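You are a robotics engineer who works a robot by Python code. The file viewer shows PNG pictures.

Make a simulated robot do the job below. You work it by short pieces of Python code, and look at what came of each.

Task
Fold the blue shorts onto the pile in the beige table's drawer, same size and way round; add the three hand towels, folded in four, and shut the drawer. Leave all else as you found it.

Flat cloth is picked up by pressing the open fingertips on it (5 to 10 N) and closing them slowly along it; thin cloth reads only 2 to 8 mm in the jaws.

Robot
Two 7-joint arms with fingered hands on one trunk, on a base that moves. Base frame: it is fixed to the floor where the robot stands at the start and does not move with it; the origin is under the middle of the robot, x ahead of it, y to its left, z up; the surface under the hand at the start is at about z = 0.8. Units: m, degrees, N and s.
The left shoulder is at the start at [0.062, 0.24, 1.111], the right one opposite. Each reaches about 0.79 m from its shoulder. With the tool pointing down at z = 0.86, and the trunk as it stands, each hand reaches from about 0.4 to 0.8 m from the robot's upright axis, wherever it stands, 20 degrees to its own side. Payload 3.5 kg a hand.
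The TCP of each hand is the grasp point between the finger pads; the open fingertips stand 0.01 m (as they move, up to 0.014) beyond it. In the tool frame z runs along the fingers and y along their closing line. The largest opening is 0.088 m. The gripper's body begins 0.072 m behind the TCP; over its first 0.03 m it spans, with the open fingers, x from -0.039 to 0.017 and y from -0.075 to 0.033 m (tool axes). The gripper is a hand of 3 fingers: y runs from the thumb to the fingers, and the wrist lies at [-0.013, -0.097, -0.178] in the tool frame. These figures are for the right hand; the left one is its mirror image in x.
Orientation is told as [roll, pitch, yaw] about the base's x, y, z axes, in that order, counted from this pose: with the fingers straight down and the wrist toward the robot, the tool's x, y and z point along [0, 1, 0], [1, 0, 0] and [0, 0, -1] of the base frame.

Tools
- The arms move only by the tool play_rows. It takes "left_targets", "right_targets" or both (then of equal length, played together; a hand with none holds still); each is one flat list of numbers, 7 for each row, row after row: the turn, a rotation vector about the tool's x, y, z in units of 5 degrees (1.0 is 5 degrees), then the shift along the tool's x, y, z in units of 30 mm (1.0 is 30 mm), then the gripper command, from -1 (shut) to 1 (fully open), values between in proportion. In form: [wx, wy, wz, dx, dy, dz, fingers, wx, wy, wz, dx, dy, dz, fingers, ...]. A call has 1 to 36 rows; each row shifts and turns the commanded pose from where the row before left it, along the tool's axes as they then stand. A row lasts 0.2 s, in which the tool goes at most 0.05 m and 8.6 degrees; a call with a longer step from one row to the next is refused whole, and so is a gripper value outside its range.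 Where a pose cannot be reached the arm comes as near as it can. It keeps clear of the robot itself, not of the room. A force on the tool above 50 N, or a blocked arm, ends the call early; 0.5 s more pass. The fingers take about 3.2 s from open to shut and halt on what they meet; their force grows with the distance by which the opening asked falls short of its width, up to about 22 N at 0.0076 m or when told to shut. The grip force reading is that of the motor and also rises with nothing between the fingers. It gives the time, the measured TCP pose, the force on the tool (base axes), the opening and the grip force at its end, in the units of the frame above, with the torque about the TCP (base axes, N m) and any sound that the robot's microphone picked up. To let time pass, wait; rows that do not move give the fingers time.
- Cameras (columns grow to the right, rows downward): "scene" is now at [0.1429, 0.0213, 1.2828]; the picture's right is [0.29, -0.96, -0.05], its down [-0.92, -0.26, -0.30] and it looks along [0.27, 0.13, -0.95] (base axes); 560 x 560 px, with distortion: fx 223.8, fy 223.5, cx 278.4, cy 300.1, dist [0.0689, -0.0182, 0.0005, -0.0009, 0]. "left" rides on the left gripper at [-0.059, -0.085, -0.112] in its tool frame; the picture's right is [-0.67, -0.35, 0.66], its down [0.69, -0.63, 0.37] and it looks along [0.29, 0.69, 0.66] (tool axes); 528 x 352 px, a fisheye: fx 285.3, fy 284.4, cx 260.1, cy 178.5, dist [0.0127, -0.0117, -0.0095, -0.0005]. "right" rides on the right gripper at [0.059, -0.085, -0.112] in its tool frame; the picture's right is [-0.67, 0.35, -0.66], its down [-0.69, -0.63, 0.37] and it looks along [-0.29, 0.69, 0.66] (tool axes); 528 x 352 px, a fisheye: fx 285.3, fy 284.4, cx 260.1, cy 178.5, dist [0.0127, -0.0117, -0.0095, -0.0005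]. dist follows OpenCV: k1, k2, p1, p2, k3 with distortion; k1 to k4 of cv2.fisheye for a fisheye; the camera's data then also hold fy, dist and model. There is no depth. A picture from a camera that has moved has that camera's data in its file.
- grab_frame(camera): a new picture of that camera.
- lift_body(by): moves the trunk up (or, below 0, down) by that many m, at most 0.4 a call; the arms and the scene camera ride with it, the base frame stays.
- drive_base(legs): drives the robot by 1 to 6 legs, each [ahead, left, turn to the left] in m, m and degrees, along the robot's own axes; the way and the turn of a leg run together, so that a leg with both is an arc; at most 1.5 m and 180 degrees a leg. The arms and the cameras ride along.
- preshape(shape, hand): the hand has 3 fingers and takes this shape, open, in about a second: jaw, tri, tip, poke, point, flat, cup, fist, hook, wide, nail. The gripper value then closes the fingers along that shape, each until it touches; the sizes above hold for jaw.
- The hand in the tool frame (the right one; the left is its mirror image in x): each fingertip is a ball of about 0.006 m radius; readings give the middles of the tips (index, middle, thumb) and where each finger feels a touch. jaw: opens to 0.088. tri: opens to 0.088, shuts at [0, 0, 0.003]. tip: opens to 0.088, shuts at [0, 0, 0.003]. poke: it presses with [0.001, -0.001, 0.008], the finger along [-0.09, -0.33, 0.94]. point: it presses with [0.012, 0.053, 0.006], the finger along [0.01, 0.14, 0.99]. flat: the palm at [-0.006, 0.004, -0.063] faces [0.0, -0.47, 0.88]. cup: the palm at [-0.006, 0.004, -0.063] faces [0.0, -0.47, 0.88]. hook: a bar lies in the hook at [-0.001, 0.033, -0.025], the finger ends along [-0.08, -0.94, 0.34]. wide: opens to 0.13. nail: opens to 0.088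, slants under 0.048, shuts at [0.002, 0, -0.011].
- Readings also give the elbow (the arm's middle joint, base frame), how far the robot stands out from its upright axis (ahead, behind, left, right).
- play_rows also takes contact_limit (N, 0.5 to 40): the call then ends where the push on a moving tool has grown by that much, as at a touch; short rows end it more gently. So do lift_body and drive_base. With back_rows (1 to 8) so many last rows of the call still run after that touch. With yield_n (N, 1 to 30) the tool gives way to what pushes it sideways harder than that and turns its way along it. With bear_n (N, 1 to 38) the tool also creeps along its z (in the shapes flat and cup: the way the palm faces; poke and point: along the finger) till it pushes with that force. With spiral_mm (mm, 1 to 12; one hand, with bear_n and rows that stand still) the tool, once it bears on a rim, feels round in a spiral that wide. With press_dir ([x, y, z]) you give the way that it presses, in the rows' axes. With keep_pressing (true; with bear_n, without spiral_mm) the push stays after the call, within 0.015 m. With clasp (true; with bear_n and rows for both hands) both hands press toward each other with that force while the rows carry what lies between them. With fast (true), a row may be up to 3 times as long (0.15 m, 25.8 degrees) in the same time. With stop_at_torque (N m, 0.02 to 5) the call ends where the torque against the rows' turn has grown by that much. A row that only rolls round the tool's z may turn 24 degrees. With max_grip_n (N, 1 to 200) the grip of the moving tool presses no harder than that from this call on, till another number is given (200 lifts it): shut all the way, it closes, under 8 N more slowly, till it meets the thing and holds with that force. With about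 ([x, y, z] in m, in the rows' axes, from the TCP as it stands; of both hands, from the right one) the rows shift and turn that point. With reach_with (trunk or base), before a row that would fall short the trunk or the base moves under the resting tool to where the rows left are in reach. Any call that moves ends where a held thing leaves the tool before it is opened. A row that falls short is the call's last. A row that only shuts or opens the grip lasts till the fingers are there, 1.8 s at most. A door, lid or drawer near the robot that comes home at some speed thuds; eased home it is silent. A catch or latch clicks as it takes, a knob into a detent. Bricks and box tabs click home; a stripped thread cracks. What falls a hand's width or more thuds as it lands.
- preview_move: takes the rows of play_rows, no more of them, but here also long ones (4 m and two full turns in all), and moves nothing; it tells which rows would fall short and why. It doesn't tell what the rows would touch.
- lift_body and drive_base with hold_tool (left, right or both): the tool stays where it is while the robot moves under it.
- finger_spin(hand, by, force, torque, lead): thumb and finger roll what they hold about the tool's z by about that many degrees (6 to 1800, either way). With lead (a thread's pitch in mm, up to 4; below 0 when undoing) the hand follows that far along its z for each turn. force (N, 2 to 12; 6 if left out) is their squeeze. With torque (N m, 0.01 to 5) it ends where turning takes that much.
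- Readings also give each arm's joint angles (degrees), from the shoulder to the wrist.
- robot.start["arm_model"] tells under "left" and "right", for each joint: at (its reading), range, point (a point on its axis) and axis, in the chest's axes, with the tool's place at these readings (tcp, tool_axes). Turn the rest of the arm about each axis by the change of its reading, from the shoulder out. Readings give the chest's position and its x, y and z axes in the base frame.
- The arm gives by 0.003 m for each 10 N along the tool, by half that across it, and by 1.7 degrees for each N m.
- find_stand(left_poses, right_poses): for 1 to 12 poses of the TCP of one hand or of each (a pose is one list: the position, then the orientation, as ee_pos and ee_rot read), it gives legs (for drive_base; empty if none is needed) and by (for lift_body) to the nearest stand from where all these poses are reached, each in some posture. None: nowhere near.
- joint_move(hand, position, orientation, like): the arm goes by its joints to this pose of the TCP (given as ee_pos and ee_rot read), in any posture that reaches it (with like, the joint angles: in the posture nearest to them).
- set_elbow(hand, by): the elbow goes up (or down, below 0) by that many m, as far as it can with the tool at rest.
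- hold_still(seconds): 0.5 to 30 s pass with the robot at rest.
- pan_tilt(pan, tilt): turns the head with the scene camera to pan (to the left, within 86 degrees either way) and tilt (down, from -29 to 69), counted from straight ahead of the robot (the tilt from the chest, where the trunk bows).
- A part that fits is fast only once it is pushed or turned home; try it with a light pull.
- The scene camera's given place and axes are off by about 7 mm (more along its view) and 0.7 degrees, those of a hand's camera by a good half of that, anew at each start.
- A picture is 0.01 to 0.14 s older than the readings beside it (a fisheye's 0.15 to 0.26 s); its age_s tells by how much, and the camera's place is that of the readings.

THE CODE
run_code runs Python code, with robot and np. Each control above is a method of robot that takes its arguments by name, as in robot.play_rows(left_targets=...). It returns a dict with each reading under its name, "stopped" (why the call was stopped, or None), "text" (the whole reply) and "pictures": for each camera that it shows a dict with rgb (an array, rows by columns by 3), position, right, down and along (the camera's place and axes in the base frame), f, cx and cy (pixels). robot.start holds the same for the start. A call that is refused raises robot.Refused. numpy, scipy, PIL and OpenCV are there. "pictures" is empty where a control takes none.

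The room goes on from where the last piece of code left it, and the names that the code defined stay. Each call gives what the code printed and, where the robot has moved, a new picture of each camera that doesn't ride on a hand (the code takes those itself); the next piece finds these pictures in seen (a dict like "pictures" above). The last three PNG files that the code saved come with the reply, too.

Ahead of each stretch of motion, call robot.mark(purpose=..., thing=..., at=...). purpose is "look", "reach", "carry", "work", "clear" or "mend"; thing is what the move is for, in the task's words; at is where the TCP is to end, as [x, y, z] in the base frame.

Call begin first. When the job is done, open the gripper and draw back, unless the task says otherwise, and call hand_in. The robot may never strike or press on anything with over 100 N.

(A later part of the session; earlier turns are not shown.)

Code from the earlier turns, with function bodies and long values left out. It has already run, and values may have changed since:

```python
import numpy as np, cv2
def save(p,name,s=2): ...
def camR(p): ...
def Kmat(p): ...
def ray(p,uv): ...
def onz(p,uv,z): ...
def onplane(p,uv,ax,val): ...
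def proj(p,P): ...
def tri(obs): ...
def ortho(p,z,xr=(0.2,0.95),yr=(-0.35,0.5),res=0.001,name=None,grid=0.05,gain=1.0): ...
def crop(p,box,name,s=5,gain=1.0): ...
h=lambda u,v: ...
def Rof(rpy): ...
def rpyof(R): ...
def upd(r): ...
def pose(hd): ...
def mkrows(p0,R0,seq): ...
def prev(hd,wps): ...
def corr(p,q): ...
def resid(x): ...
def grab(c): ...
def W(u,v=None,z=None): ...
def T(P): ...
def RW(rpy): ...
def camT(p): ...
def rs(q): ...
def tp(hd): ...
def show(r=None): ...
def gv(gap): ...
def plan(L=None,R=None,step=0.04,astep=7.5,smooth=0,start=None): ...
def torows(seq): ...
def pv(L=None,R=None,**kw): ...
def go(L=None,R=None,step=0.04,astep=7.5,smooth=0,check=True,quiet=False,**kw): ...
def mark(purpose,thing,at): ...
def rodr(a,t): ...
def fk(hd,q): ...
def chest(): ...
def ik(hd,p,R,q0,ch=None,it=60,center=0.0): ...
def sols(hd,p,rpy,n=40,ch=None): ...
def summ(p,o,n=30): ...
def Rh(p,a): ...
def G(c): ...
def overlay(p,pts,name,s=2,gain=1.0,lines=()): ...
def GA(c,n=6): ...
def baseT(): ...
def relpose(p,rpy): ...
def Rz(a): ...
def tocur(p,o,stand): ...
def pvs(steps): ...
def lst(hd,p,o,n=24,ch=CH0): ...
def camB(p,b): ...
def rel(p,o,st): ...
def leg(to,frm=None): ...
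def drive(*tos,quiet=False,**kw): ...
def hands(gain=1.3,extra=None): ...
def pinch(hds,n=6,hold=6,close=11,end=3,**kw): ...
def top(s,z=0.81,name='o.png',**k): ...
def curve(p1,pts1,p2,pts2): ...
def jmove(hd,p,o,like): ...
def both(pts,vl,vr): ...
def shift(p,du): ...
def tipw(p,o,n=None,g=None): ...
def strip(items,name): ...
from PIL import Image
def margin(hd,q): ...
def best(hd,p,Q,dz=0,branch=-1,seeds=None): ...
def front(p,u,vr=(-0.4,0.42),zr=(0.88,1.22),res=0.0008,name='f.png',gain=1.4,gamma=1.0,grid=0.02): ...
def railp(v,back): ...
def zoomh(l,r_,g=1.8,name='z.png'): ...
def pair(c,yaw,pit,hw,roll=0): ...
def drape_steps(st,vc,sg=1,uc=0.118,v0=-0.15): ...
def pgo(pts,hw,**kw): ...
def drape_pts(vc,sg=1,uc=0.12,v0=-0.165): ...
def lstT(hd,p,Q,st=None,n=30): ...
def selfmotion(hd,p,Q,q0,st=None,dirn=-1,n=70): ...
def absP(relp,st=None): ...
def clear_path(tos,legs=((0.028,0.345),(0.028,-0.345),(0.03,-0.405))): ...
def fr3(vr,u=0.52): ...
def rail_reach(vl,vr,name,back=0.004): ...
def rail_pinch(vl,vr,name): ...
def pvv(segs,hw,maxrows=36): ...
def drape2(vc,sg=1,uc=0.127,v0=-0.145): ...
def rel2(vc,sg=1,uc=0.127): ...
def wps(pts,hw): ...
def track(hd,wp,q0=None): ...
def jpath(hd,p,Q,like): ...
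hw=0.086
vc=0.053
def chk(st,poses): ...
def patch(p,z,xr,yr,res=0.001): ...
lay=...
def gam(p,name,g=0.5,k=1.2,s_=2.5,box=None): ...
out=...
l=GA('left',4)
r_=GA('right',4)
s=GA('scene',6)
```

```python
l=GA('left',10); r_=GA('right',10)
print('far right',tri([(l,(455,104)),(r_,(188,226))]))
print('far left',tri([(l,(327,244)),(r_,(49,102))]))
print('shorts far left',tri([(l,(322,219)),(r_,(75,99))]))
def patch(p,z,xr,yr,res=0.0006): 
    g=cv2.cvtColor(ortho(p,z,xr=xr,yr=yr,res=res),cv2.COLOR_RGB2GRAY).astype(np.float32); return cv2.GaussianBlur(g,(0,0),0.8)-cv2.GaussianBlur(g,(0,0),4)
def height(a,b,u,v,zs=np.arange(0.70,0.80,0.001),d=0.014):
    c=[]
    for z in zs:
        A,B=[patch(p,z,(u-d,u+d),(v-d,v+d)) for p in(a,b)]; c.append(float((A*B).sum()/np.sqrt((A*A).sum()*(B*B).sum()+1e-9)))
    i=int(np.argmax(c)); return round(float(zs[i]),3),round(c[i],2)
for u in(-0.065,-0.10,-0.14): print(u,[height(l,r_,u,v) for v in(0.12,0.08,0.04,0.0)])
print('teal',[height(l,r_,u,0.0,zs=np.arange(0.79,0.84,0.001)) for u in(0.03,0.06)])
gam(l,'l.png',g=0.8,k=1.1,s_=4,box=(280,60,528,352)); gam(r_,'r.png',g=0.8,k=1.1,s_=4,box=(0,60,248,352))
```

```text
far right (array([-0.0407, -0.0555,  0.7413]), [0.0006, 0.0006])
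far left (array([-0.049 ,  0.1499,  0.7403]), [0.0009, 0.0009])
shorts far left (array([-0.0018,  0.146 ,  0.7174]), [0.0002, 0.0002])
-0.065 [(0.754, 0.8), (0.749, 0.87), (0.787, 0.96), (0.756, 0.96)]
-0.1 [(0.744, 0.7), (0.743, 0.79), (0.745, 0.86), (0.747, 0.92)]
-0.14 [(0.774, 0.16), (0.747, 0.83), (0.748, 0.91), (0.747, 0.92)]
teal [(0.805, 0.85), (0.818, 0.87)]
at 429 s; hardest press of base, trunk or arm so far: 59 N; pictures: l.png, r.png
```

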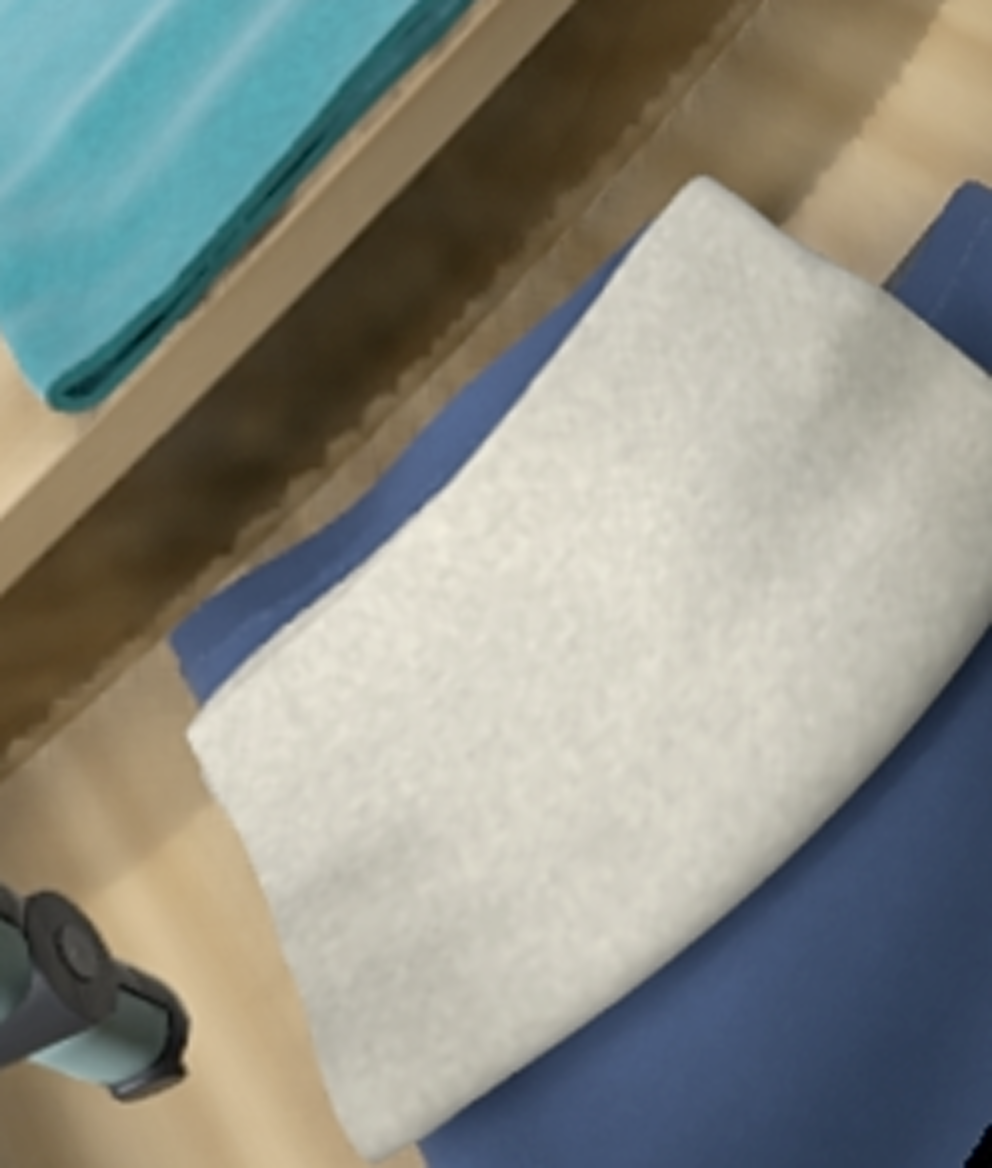

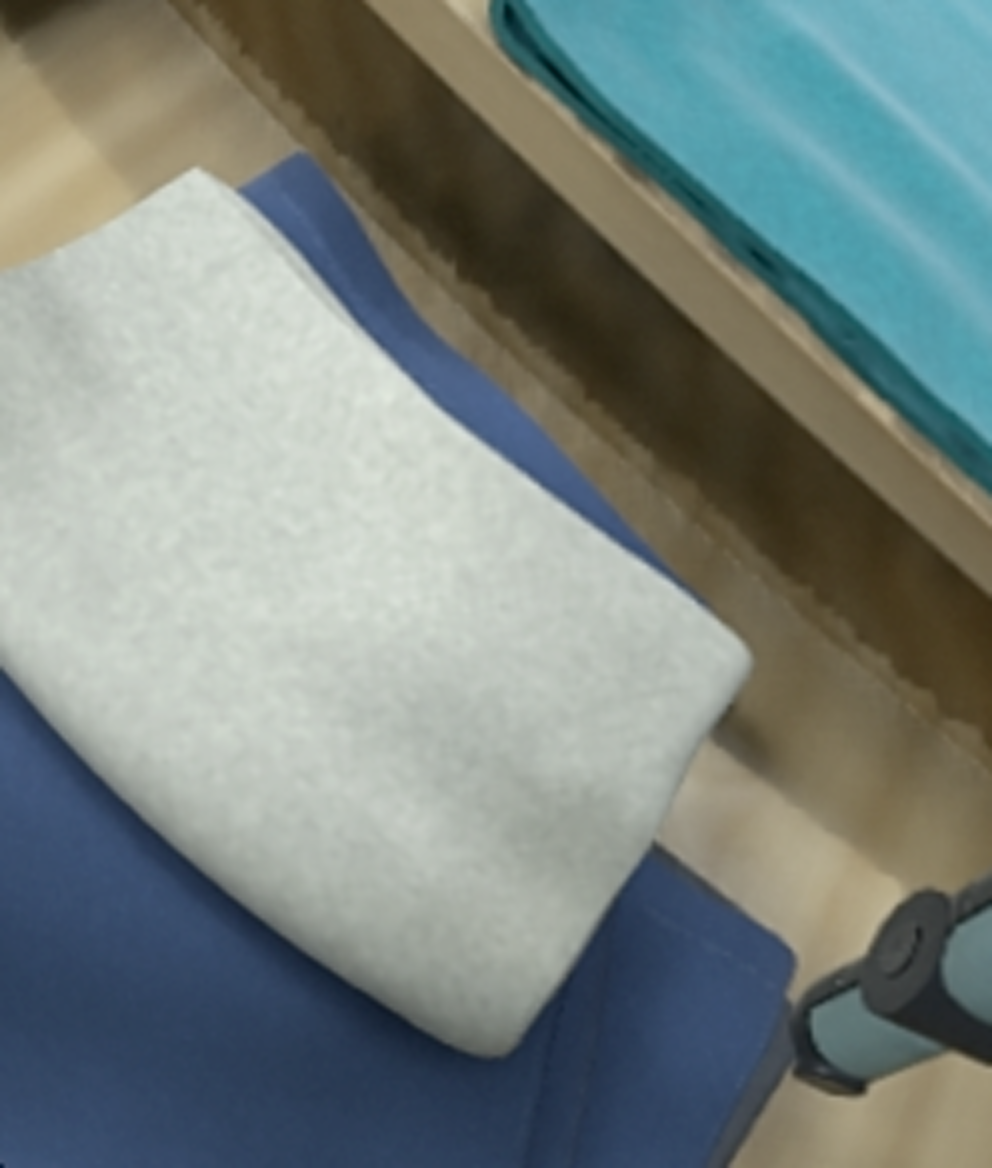

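```python
def chk2(st,poses,dz=0):
    o=[]
    for (c,y,p,hw_) in poses:
        m=[]
        for hd,(pp,Q) in zip(('left','right'),pair(c,y,p,hw_)):
            M=Rz(-st[2]); bb=best(hd,M@(pp-[st[0],st[1],0]),M@Q,dz); m.append(round(bb[0]))
        o.append(tuple(m))
    return o
for st,dz in[((-0.585,0.042,0),0),((-0.62,0.06,0),0),((-0.585,0.042,0),0.1)]:
    for p in(10,20,35):
        print(st,dz,p,chk2(st,[((u,0.04,z),0,p,0.086) for u,z in((-0.295,0.86),(-0.29,0.83),(-0.27,0.80),(-0.24,0.77),(-0.215,0.755),(-0.17,0.78))],dz))
```

```text
(-0.585, 0.042, 0) 0 10 [(-1, -1), (-1, -1), (6, 5), (13, 13), (19, 18), (23, 23)]
(-0.585, 0.042, 0) 0 20 [(-1, -1), (3, -1), (8, 7), (17, 16), (23, 22), (29, 28)]
(-0.585, 0.042, 0) 0 35 [(8, 7), (11, 10), (17, 17), (26, 25), (33, 32), (39, 39)]
(-0.62, 0.06, 0) 0 10 [(3, -1), (7, 3), (13, 9), (20, 17), (26, 23), (32, 28)]
(-0.62, 0.06, 0) 0 20 [(7, 3), (10, 5), (16, 12), (25, 21), (31, 27), (37, 34)]
(-0.62, 0.06, 0) 0 35 [(17, 13), (19, 15), (26, 22), (34, 31), (41, 38), (50, 46)]
(-0.585, 0.042, 0) 0.1 10 [(7, 6), (12, 11), (19, 18), (28, 27), (34, 33), (36, 36)]
(-0.585, 0.042, 0) 0.1 20 [(11, 10), (15, 15), (22, 22), (31, 30), (37, 37), (41, 41)]
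(-0.585, 0.042, 0) 0.1 35 [(17, 16), (22, 21), (29, 29), (40, 39), (47, 46), (52, 51)]
at 429 s; hardest press of base, trunk or arm so far: 59 N; pictures: none, as the robot has not moved
```

```python
hw=0.0855
mark('reach','teal hand towel',[0.119,0.088,0.823])
pts=[((0.06,0.01,0.89),2,-2,1),((0.1245,0.003,0.85),3.5,0,1)]
print(pgo(pts,hw,dry=True,smooth=1))
r=pgo(pts,hw,smooth=1)
l=GA('left',4); r_=GA('right',4); hands()
def o2(z,xr,yr,gain=1.2,res=0.0005,ps=None):
    ims=[]
    for p in ps or (l,r_):
        ortho(p,z,xr=xr,yr=yr,name='o.png',gain=gain,res=res); ims.append(np.array(Image.open('o.png')))
    Image.fromarray(np.concatenate(ims,1)).save('o.png')
o2(0.813,(-0.03,0.29),(-0.15,0.16))
```

```text
7 rows; every row is in reach
t 432.0 stopped: None
left [0.1203 0.0897 0.8496] [0.2 0.  3.4] F [-2.  -0.3 -1. ] gap 0.0814 gf 0.0 elb [-0.22   0.255  1.   ] [74.1, 12.3, -32.7, 52.2, 43.5, -86.0, 67.5]
right [ 0.131  -0.0812  0.8501] [-0.1 -0.2  3.6] F [-3.   1.  -0.5] gap 0.0836 gf 0.0 elb [-0.227 -0.221  0.988] [69.1, 19.5, -26.0, 56.6, 48.0, -82.1, 50.1]
base [-0.5853  0.042 ] -0.1 chest [-0.553   0.0408  1.1152] [-0.194, 0.26] [0.78, 0.25, 0.3, 0.34]
  > left joints allow a turn about the tool's z of: [60.0, -30.0]
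  > right joints allow a turn about the tool's z of: [50.0, -50.0]
  > hardest press of base, trunk or arm so far: 59 N
  > stops so far: 1
at 432 s; hardest press of base, trunk or arm so far: 59 N; pictures: scene, h.png, o.png
```

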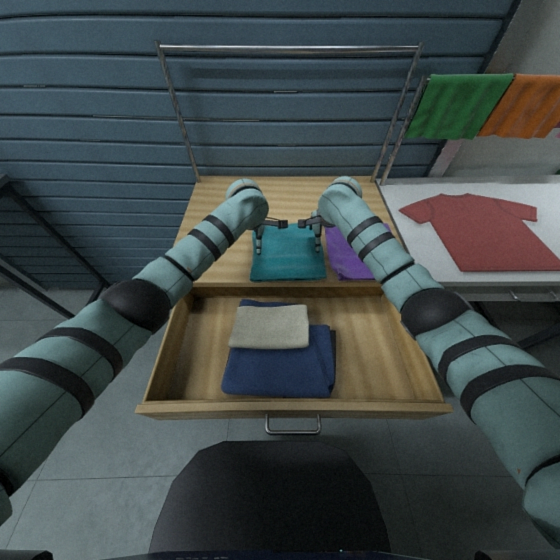

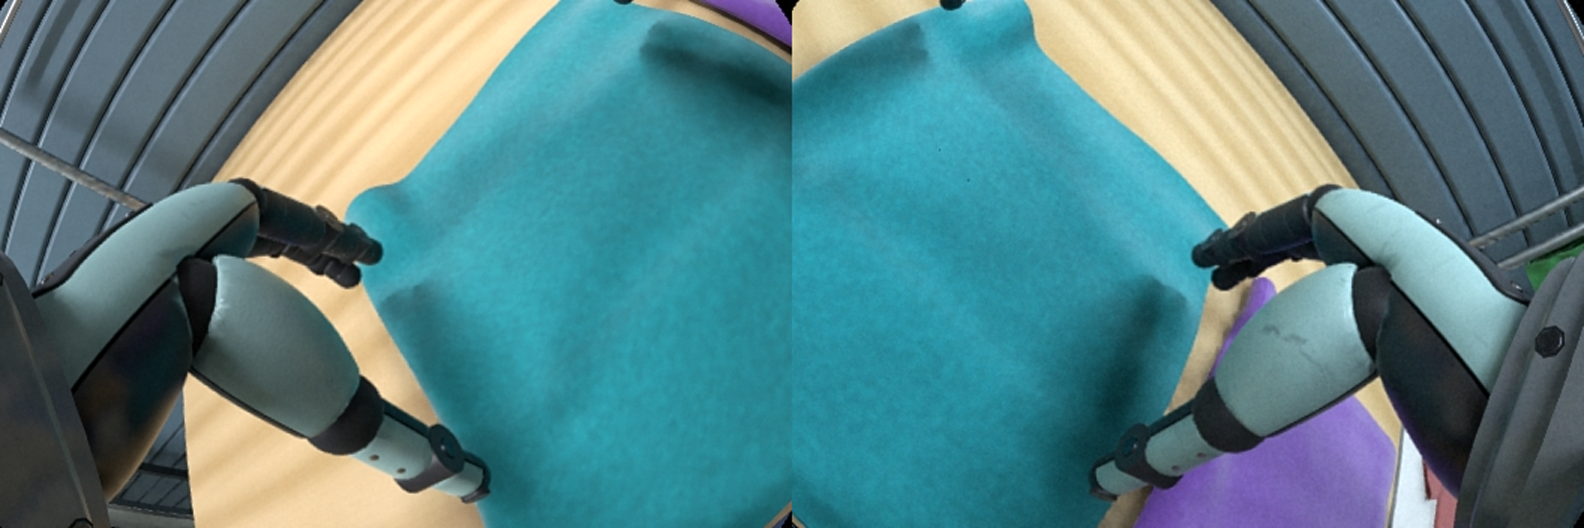

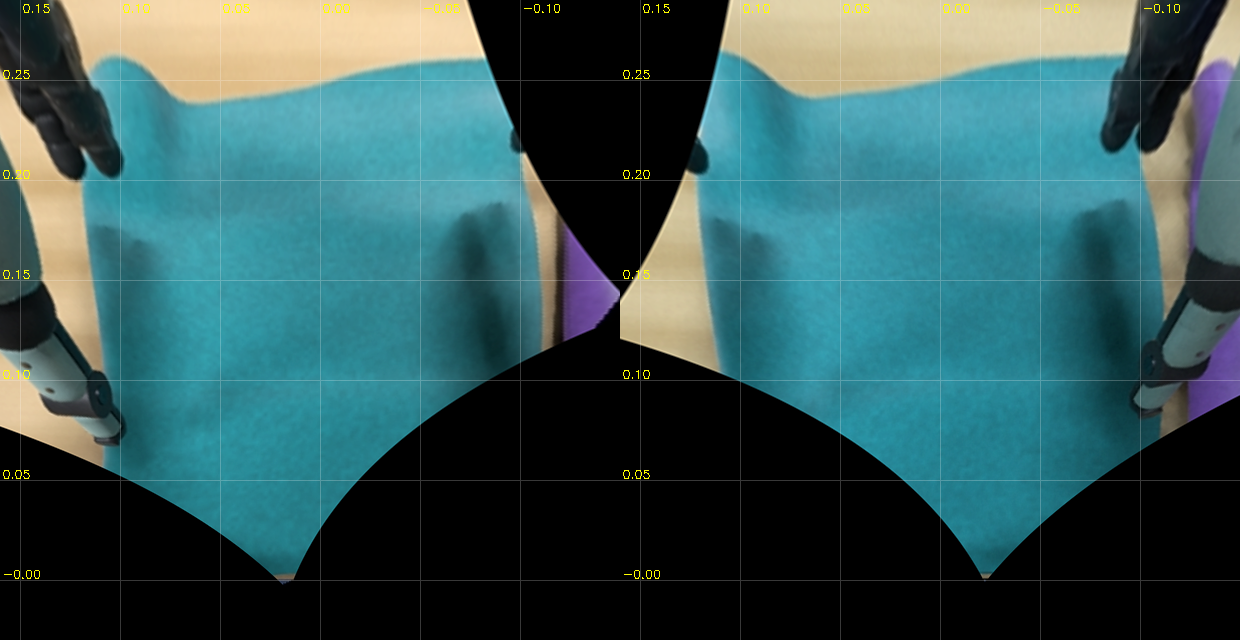

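```python
r=pgo([((0.1245,0.001,0.823),3.5,0,1)],hw,step=0.012,quiet=True)
r=pinch(['left','right'],n=8,hold=4,close=16,end=3)
hands(); Image.open('h.png').save('h0.png')
mark('work','teal hand towel',[-0.215,0.126,0.755])
r=pgo([((0.1245,0.001,0.87),3.5,0,-1),((0.10,0.006,0.935),2,6,-1)],hw,step=0.018,smooth=1)
l=GA('left',3); r_=GA('right',3); hands(); s=GA('scene',3); crop(s,(220,180,360,310),'c.png',7,1.6)
```

```text
t 444.0 stopped: None
left [0.1185 0.0854 0.8135] [-0.2 -0.5  3.8] F [-0.1 -0.8  9.2] gap 0.0122 gf 21.8 elb [-0.225  0.246  0.99 ] [72.6, 10.4, -34.7, 47.2, 39.4, -78.3, 66.6]
right [ 0.1284 -0.084   0.8154] [-0.  -0.2  3.7] F [-2.8  2.   8.1] gap 0.0118 gf 21.7 elb [-0.233 -0.218  0.977] [67.2, 18.5, -27.2, 52.9, 45.4, -75.5, 47.5]
base [-0.5853  0.042 ] -0.1 chest [-0.5561  0.0411  1.1154] [-0.194, 0.26] [0.76, 0.25, 0.3, 0.33]
  > left_mean force: [-0.31, -0.9, 6.74]
  > right_mean force: [-2.67, -0.21, 6.56]
  > left joints allow a turn about the tool's z of: [50.0, -30.0]
  > right joints allow a turn about the tool's z of: [50.0, -40.0]
  > hardest press of base, trunk or arm so far: 59 N
  > stops so far: 1
t 446.2 stopped: None
left [0.0984 0.0913 0.9301] [0.  6.4 2. ] F [-1.6 -0.9 -3. ] gap 0.0111 gf 22.3 elb [-0.211  0.25   1.026] [78.6, 12.3, -22.5, 58.1, 55.1, -108.4, 70.0]
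right [ 0.1044 -0.08    0.9308] [0.  6.3 1.9] F [-1.4 -1.  -0.8] gap 0.0096 gf 22.5 elb [-0.215 -0.214  1.014] [74.1, 19.3, -18.5, 63.2, 59.1, -108.0, 60.0]
base [-0.5853  0.042 ] -0.1 chest [-0.5526  0.0406  1.1151] [-0.194, 0.26] [0.73, 0.25, 0.3, 0.33]
  > left joints allow a turn about the tool's z of: [60.0, -40.0]
  > right joints allow a turn about the tool's z of: [60.0, -60.0]
  > hardest press of base, trunk or arm so far: 59 N
  > stops so far: 1
at 447 s; hardest press of base, trunk or arm so far: 59 N; pictures: scene, h0.png, h.png, c.png
```

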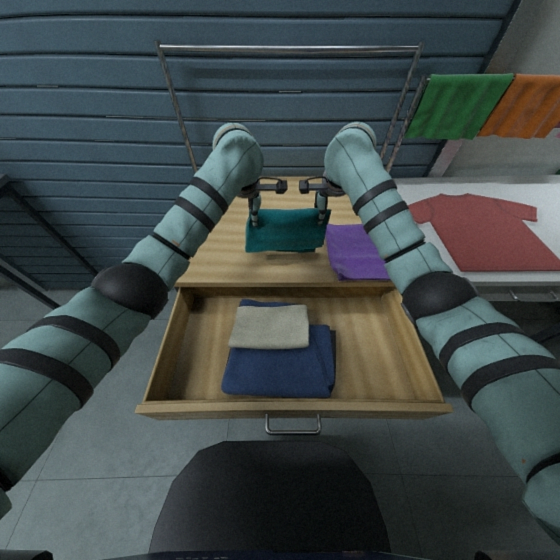

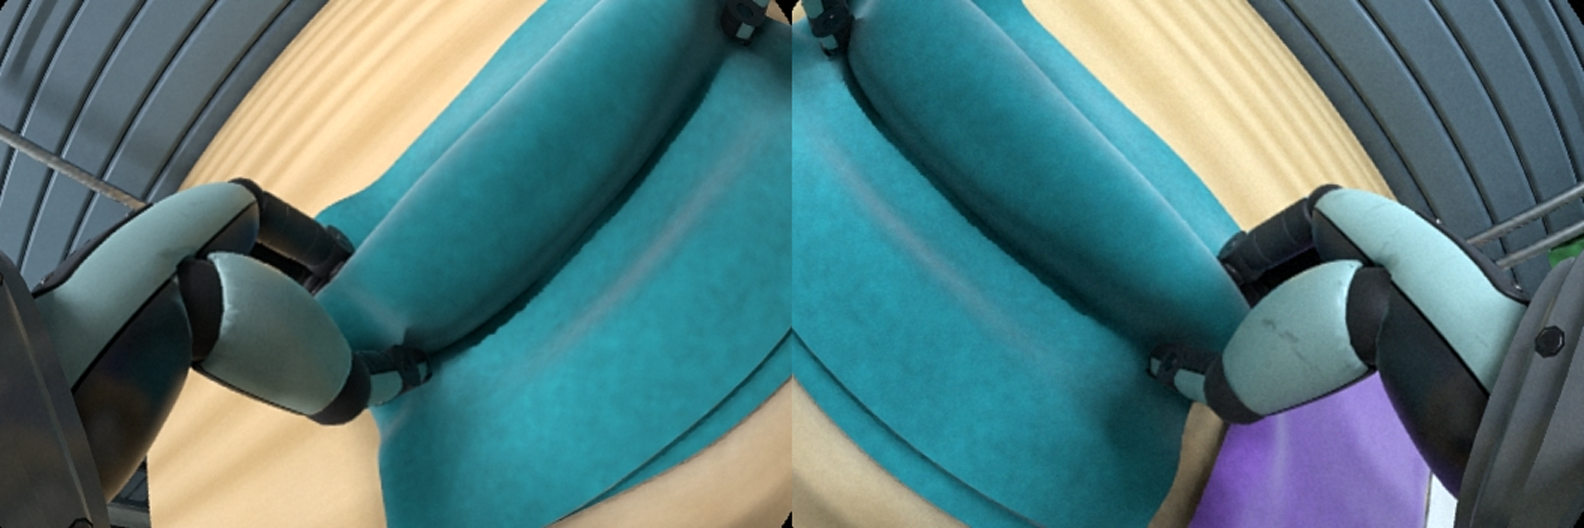

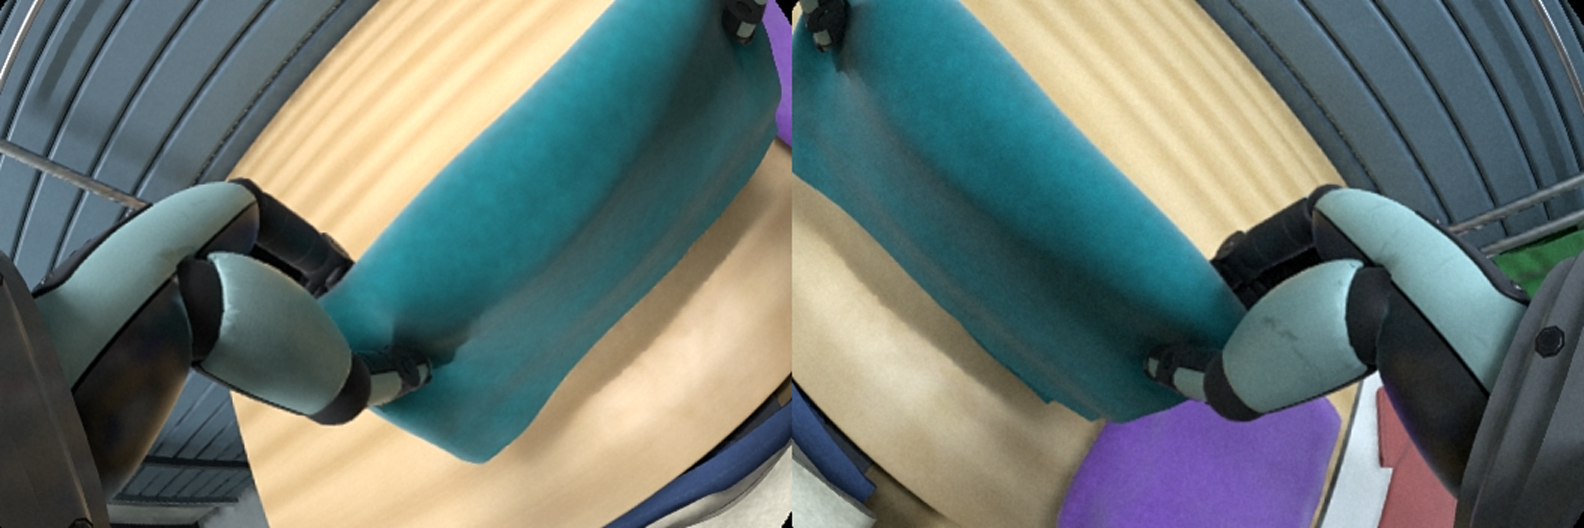

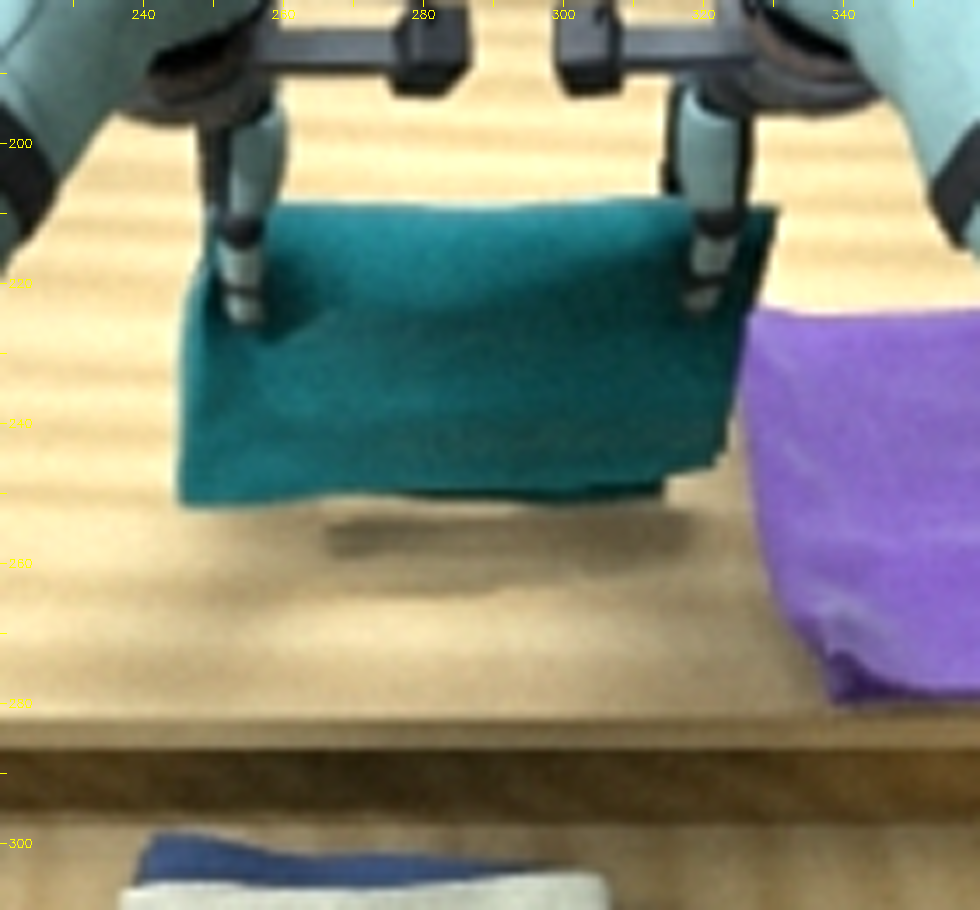

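```python
vc=0.05
car=[((-0.03,0.03,0.935),0,22,-1),((-0.20,vc,0.905),-1.5,36,-1),((-0.285,vc,0.865),-1.5,38,-1)]
lay=[((-0.283,vc,0.83),-1.5,38,-1),((-0.263,vc,0.80),-1.5,38,-1),((-0.238,vc,0.773),-1.5,37,-1),((-0.216,vc,0.753),-1.5,35,-1,3)]
out=[((-0.210,vc,0.76),-1.5,34,gv(0.032),5),((-0.19,vc,0.768),-1.5,32,None,2),((-0.165,vc,0.778),-1.5,28,None,2),((-0.15,vc,0.83),-1,18,gv(0.06))]
print(pgo(car+lay+out,hw,dry=True,step=0.035,smooth=1))
L,R=wps(car+lay+out,hw); print(track('left',L)[::3]); print(track('right',R)[::3])
```

```text
33 rows; every row is in reach
[[  76   12  -21   62   59 -115   73  102    0]
 [  68    8  -12   80   79 -151   94   97    0]
 [  66   27  -31   97  120 -159  125   99    0]
 [  65   37  -40  112  132 -153  136  100    0]
 [  60   40  -45  125  132 -149  144   98    0]
 [  52   38  -48  131  126 -149  147   95    0]
 [  42   32  -43  123  116 -153  136   90    0]
 [  35   22  -35  114  103 -157  123   86    0]
 [  32   17  -30  111   94 -156  114   85    0]
 [  32   17  -30  111   94 -157  114   85    0]
 [  34   16  -28  109   92 -156  111   85    0]
 [  37   15  -26  112   86 -156  108   86    0]]
[[  72   19  -17   67   63 -116   65  101    0]
 [  66   14  -12   82   84 -151   92   97    0]
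 [  66   29  -31   98  121 -159  126   99    0]
 [  66   36  -42  113  131 -151  139  100    0]
 [  62   38  -47  125  131 -147  148   98    0]
 [  55   37  -51  131  125 -147  151   95    0]
 [  44   31  -46  123  115 -151  141   90    0]
 [  37   23  -39  114  102 -154  127   87    0]
 [  34   18  -35  111   94 -153  119   85    0]
 [  35   19  -35  111   94 -153  119   85    0]
 [  37   18  -33  109   92 -153  117   86    0]
 [  40   17  -31  112   88 -154  115   87    0]]
at 449 s; hardest press of base, trunk or arm so far: 59 N; pictures: scene
```

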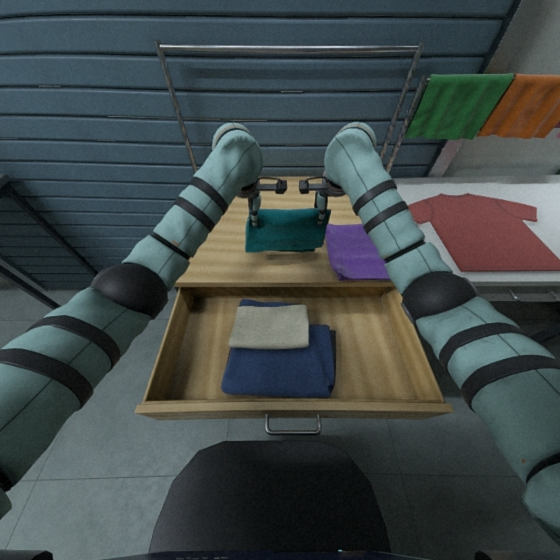

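```python
mark('carry','teal hand towel',[-0.216,0.136,0.753])
r=pgo(car,hw,step=0.03,smooth=1)
l=GA('left',3); r_=GA('right',3); hands(); s=GA('scene',3); crop(s,(190,280,380,460),'c.png',6,1.8)
print(pgo(lay+out,hw,dry=True,step=0.02,smooth=1))
```

```text
t 452.8 stopped: None
left [-0.2831  0.1362  0.8641] [-0.2 37.8 -1.7] F [-0.8 -1.8 -1.2] gap 0.01 gf 22.1 elb [-0.263  0.428  1.002] [62.7, 45.8, -55.4, 134.2, 122.0, -132.0, 140.7]
right [-0.287  -0.0344  0.8643] [-0.1 37.9 -1.5] F [-1.6  0.3  2. ] gap 0.0092 gf 21.6 elb [-0.253 -0.327  1.   ] [64.9, 41.9, -57.6, 132.9, 122.3, -132.9, 147.1]
base [-0.5853  0.042 ] -0.1 chest [-0.5545  0.0411  1.1153] [-0.194, 0.26] [0.4, 0.25, 0.46, 0.43]
  > left joints allow a turn about the tool's z of: [120.0, -80.0]
  > right joints allow a turn about the tool's z of: [70.0, -130.0]
  > hardest press of base, trunk or arm so far: 59 N
  > stops so far: 1
21 rows; every row is in reach
at 454 s; hardest press of base, trunk or arm so far: 59 N; pictures: scene, h.png, c.png
```

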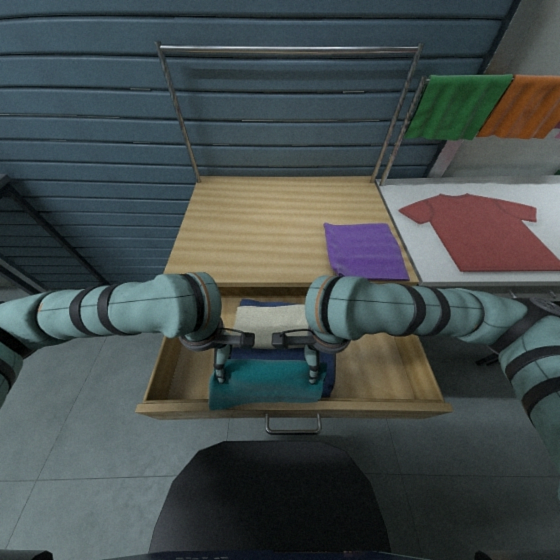

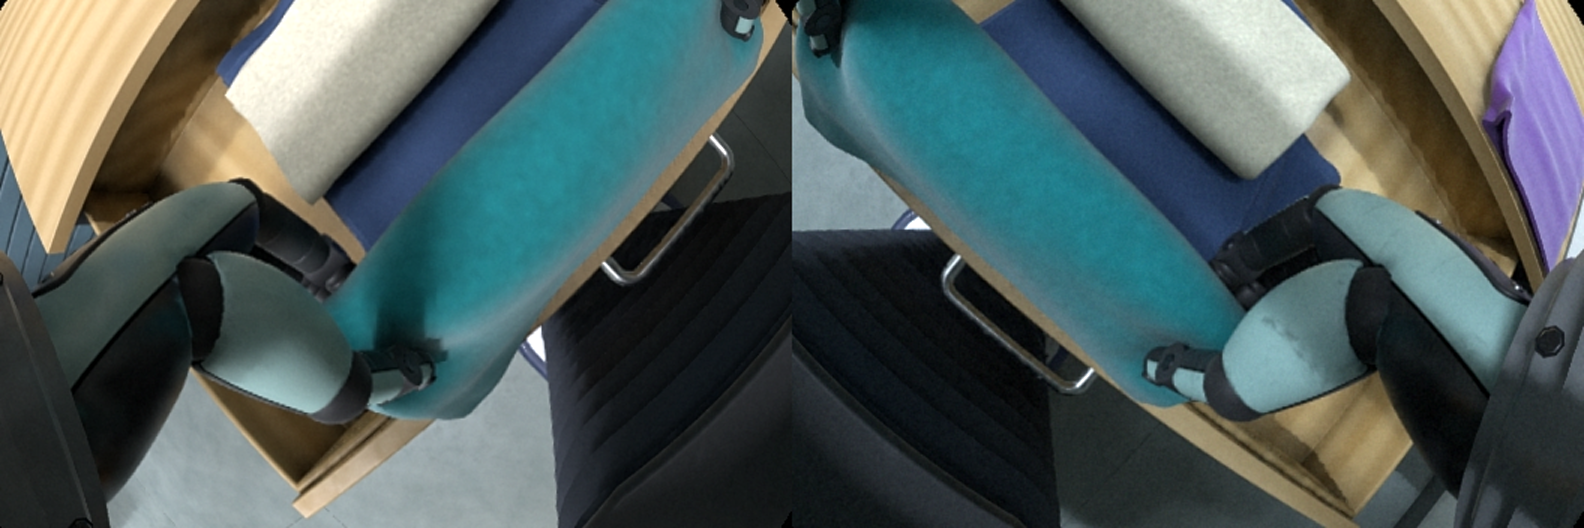

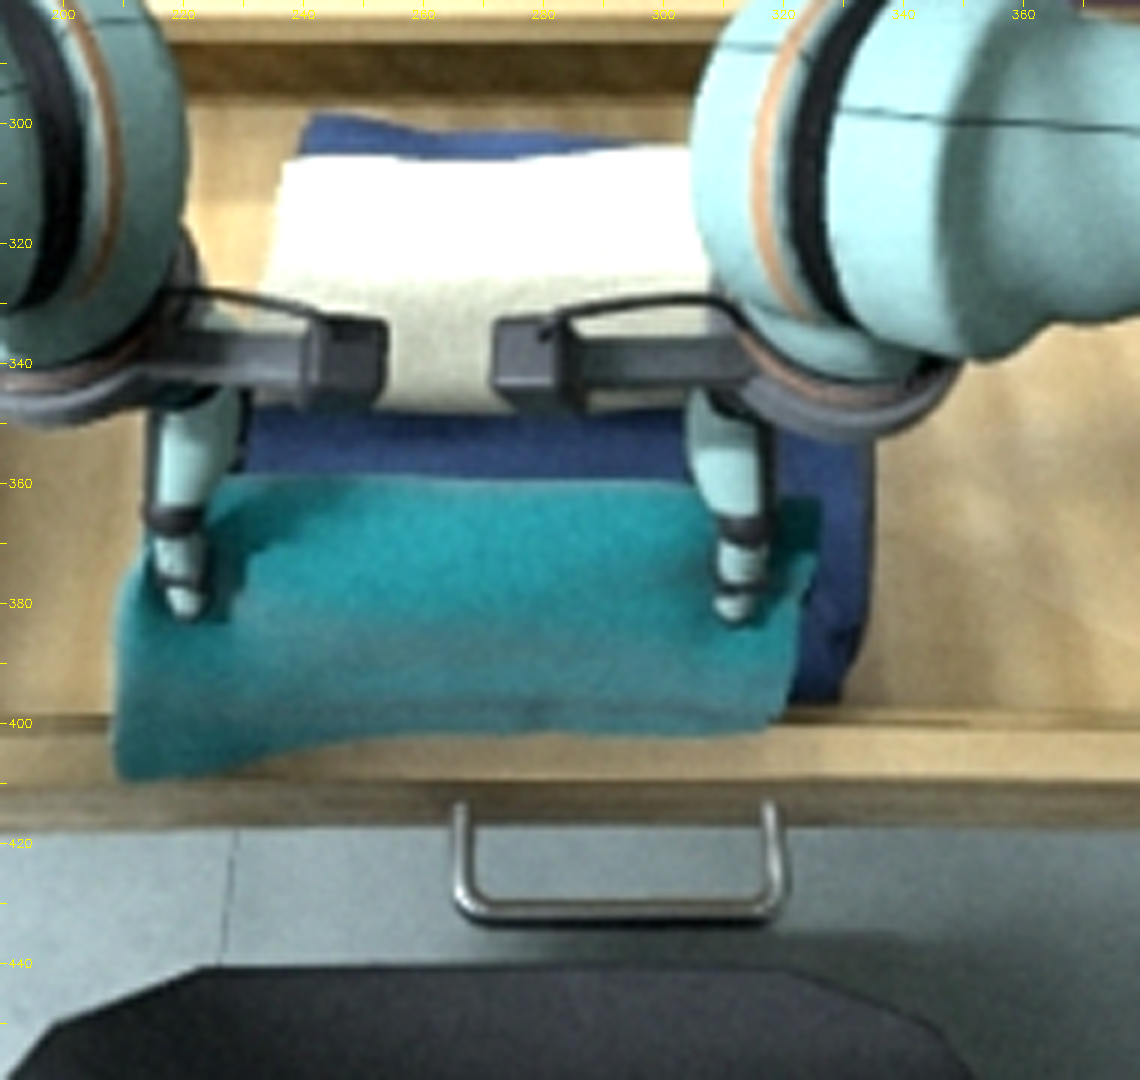

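```python
mark('work','teal hand towel',[-0.216,0.136,0.753])
r=pgo(lay,hw,step=0.014,smooth=1)
l=GA('left',3); r_=GA('right',3); hands(1.6); s=GA('scene',4); crop(s,(190,280,380,460),'c.png',6,2.0)
```

```text
t 456.5 stopped: None
left [-0.2137  0.1366  0.7525] [ 0.4 35.1 -1.4] F [-2.3 -2.3 -1.3] gap 0.01 gf 22.2 elb [-0.319  0.401  0.907] [44.1, 34.0, -48.4, 113.2, 93.6, -129.8, 113.0]
right [-0.2181 -0.0363  0.7521] [-0.1 35.2 -1.7] F [-2.9  1.3  0.1] gap 0.0092 gf 21.8 elb [-0.315 -0.307  0.904] [45.3, 31.6, -50.2, 112.4, 93.5, -130.4, 118.5]
base [-0.5853  0.042 ] -0.1 chest [-0.5544  0.041   1.1156] [-0.194, 0.26] [0.45, 0.25, 0.43, 0.42]
  > left joints allow a turn about the tool's z of: [130.0, -90.0]
  > right joints allow a turn about the tool's z of: [80.0, -140.0]
  > hardest press of base, trunk or arm so far: 59 N
  > stops so far: 1
at 457 s; hardest press of base, trunk or arm so far: 59 N; pictures: scene, h.png, c.png
```

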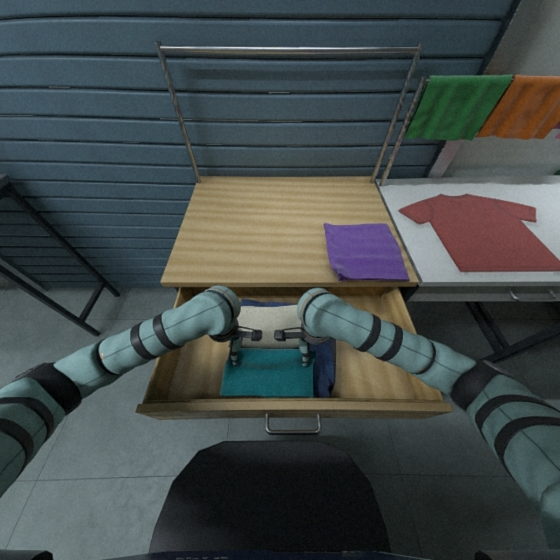

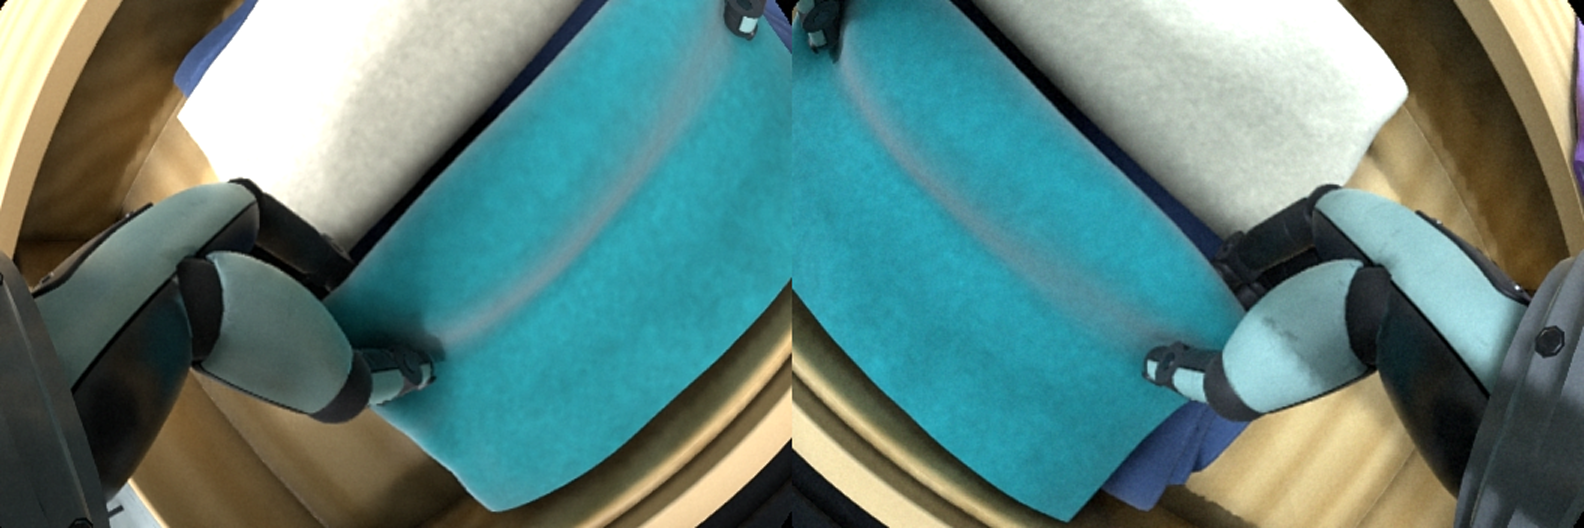

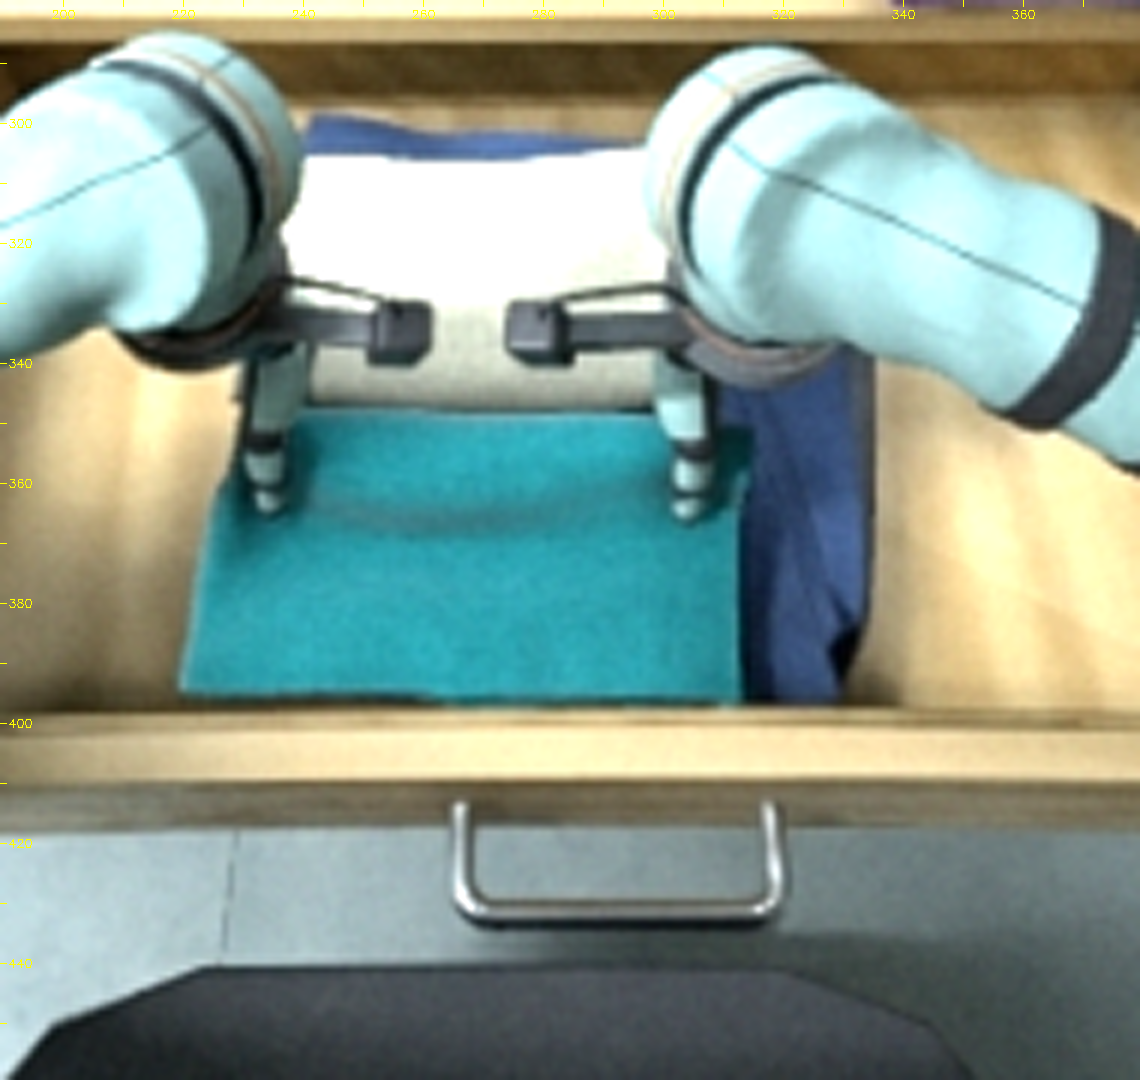

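```python
out=[((-0.210,vc,0.761),-1.5,34,gv(0.032),5),((-0.194,vc,0.775),-1.5,31,None,2),((-0.17,vc,0.787),-1.5,26,None,2),((-0.15,vc,0.83),-1,18,gv(0.06)),((-0.16,0.04,0.88),-1,14,1)]
print(pgo(out,hw,dry=True,step=0.025))
mark('clear','teal hand towel',[-0.16,0.126,0.88])
r=pgo(out,hw,step=0.025)
l=GA('left',8); r_=GA('right',8); hands(1.5); s=GA('scene',6)
o2(0.75,(-0.34,0.03),(-0.13,0.22),gain=1.4,res=0.0007,ps=(l,s,r_))
for u in(-0.10,-0.14,-0.16,-0.195,-0.22,-0.25): print(u,[height(l,r_,u,v,zs=np.arange(0.73,0.785,0.001),d=0.011) for v in(0.12,0.085,0.05,0.015,-0.02)])
```

```text
14 rows; every row is in reach
t 459.7 stopped: None
left [-0.159   0.1255  0.8804] [ 0.1 13.9 -0.6] F [-0.8  0.8 -1.8] gap 0.0818 gf 0.0 elb [-0.259  0.405  0.982] [60.9, 39.8, -47.4, 125.6, 99.6, -138.3, 129.8]
right [-0.1629 -0.0462  0.8804] [ 0.1 13.7 -1.1] F [-2.7  0.1  0.4] gap 0.0821 gf 0.1 elb [-0.261 -0.326  0.982] [60.9, 39.9, -47.8, 126.4, 100.3, -139.4, 132.7]
base [-0.5853  0.042 ] -0.1 chest [-0.5545  0.0408  1.1151] [-0.194, 0.26] [0.49, 0.25, 0.43, 0.43]
  > left joints allow a turn about the tool's z of: [140.0, -90.0]
  > right joints allow a turn about the tool's z of: [80.0, -140.0]
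  > hardest press of base, trunk or arm so far: 59 N
  > stops so far: 1
-0.1 [(0.745, 0.94), (0.744, 0.95), (0.744, 0.9), (0.749, 0.82), (0.747, 0.81)]
-0.14 [(0.751, 0.9), (0.75, 0.86), (0.749, 0.86), (0.75, 0.81), (0.749, 0.67)]
-0.16 [(0.755, 0.97), (0.751, 0.93), (0.75, 0.9), (0.751, 0.88), (0.73, 0.91)]
-0.195 [(0.768, 0.86), (0.765, 0.82), (0.757, 0.81), (0.752, 0.79), (0.752, 0.73)]
-0.22 [(0.731, 0.37), (0.759, 0.71), (0.753, 0.76), (0.75, 0.81), (0.75, 0.61)]
-0.25 [(0.758, 0.19), (0.73, 0.33), (0.759, 0.76), (0.759, 0.61), (0.738, 0.17)]
at 460 s; hardest press of base, trunk or arm so far: 59 N; pictures: scene, h.png, o.png
```

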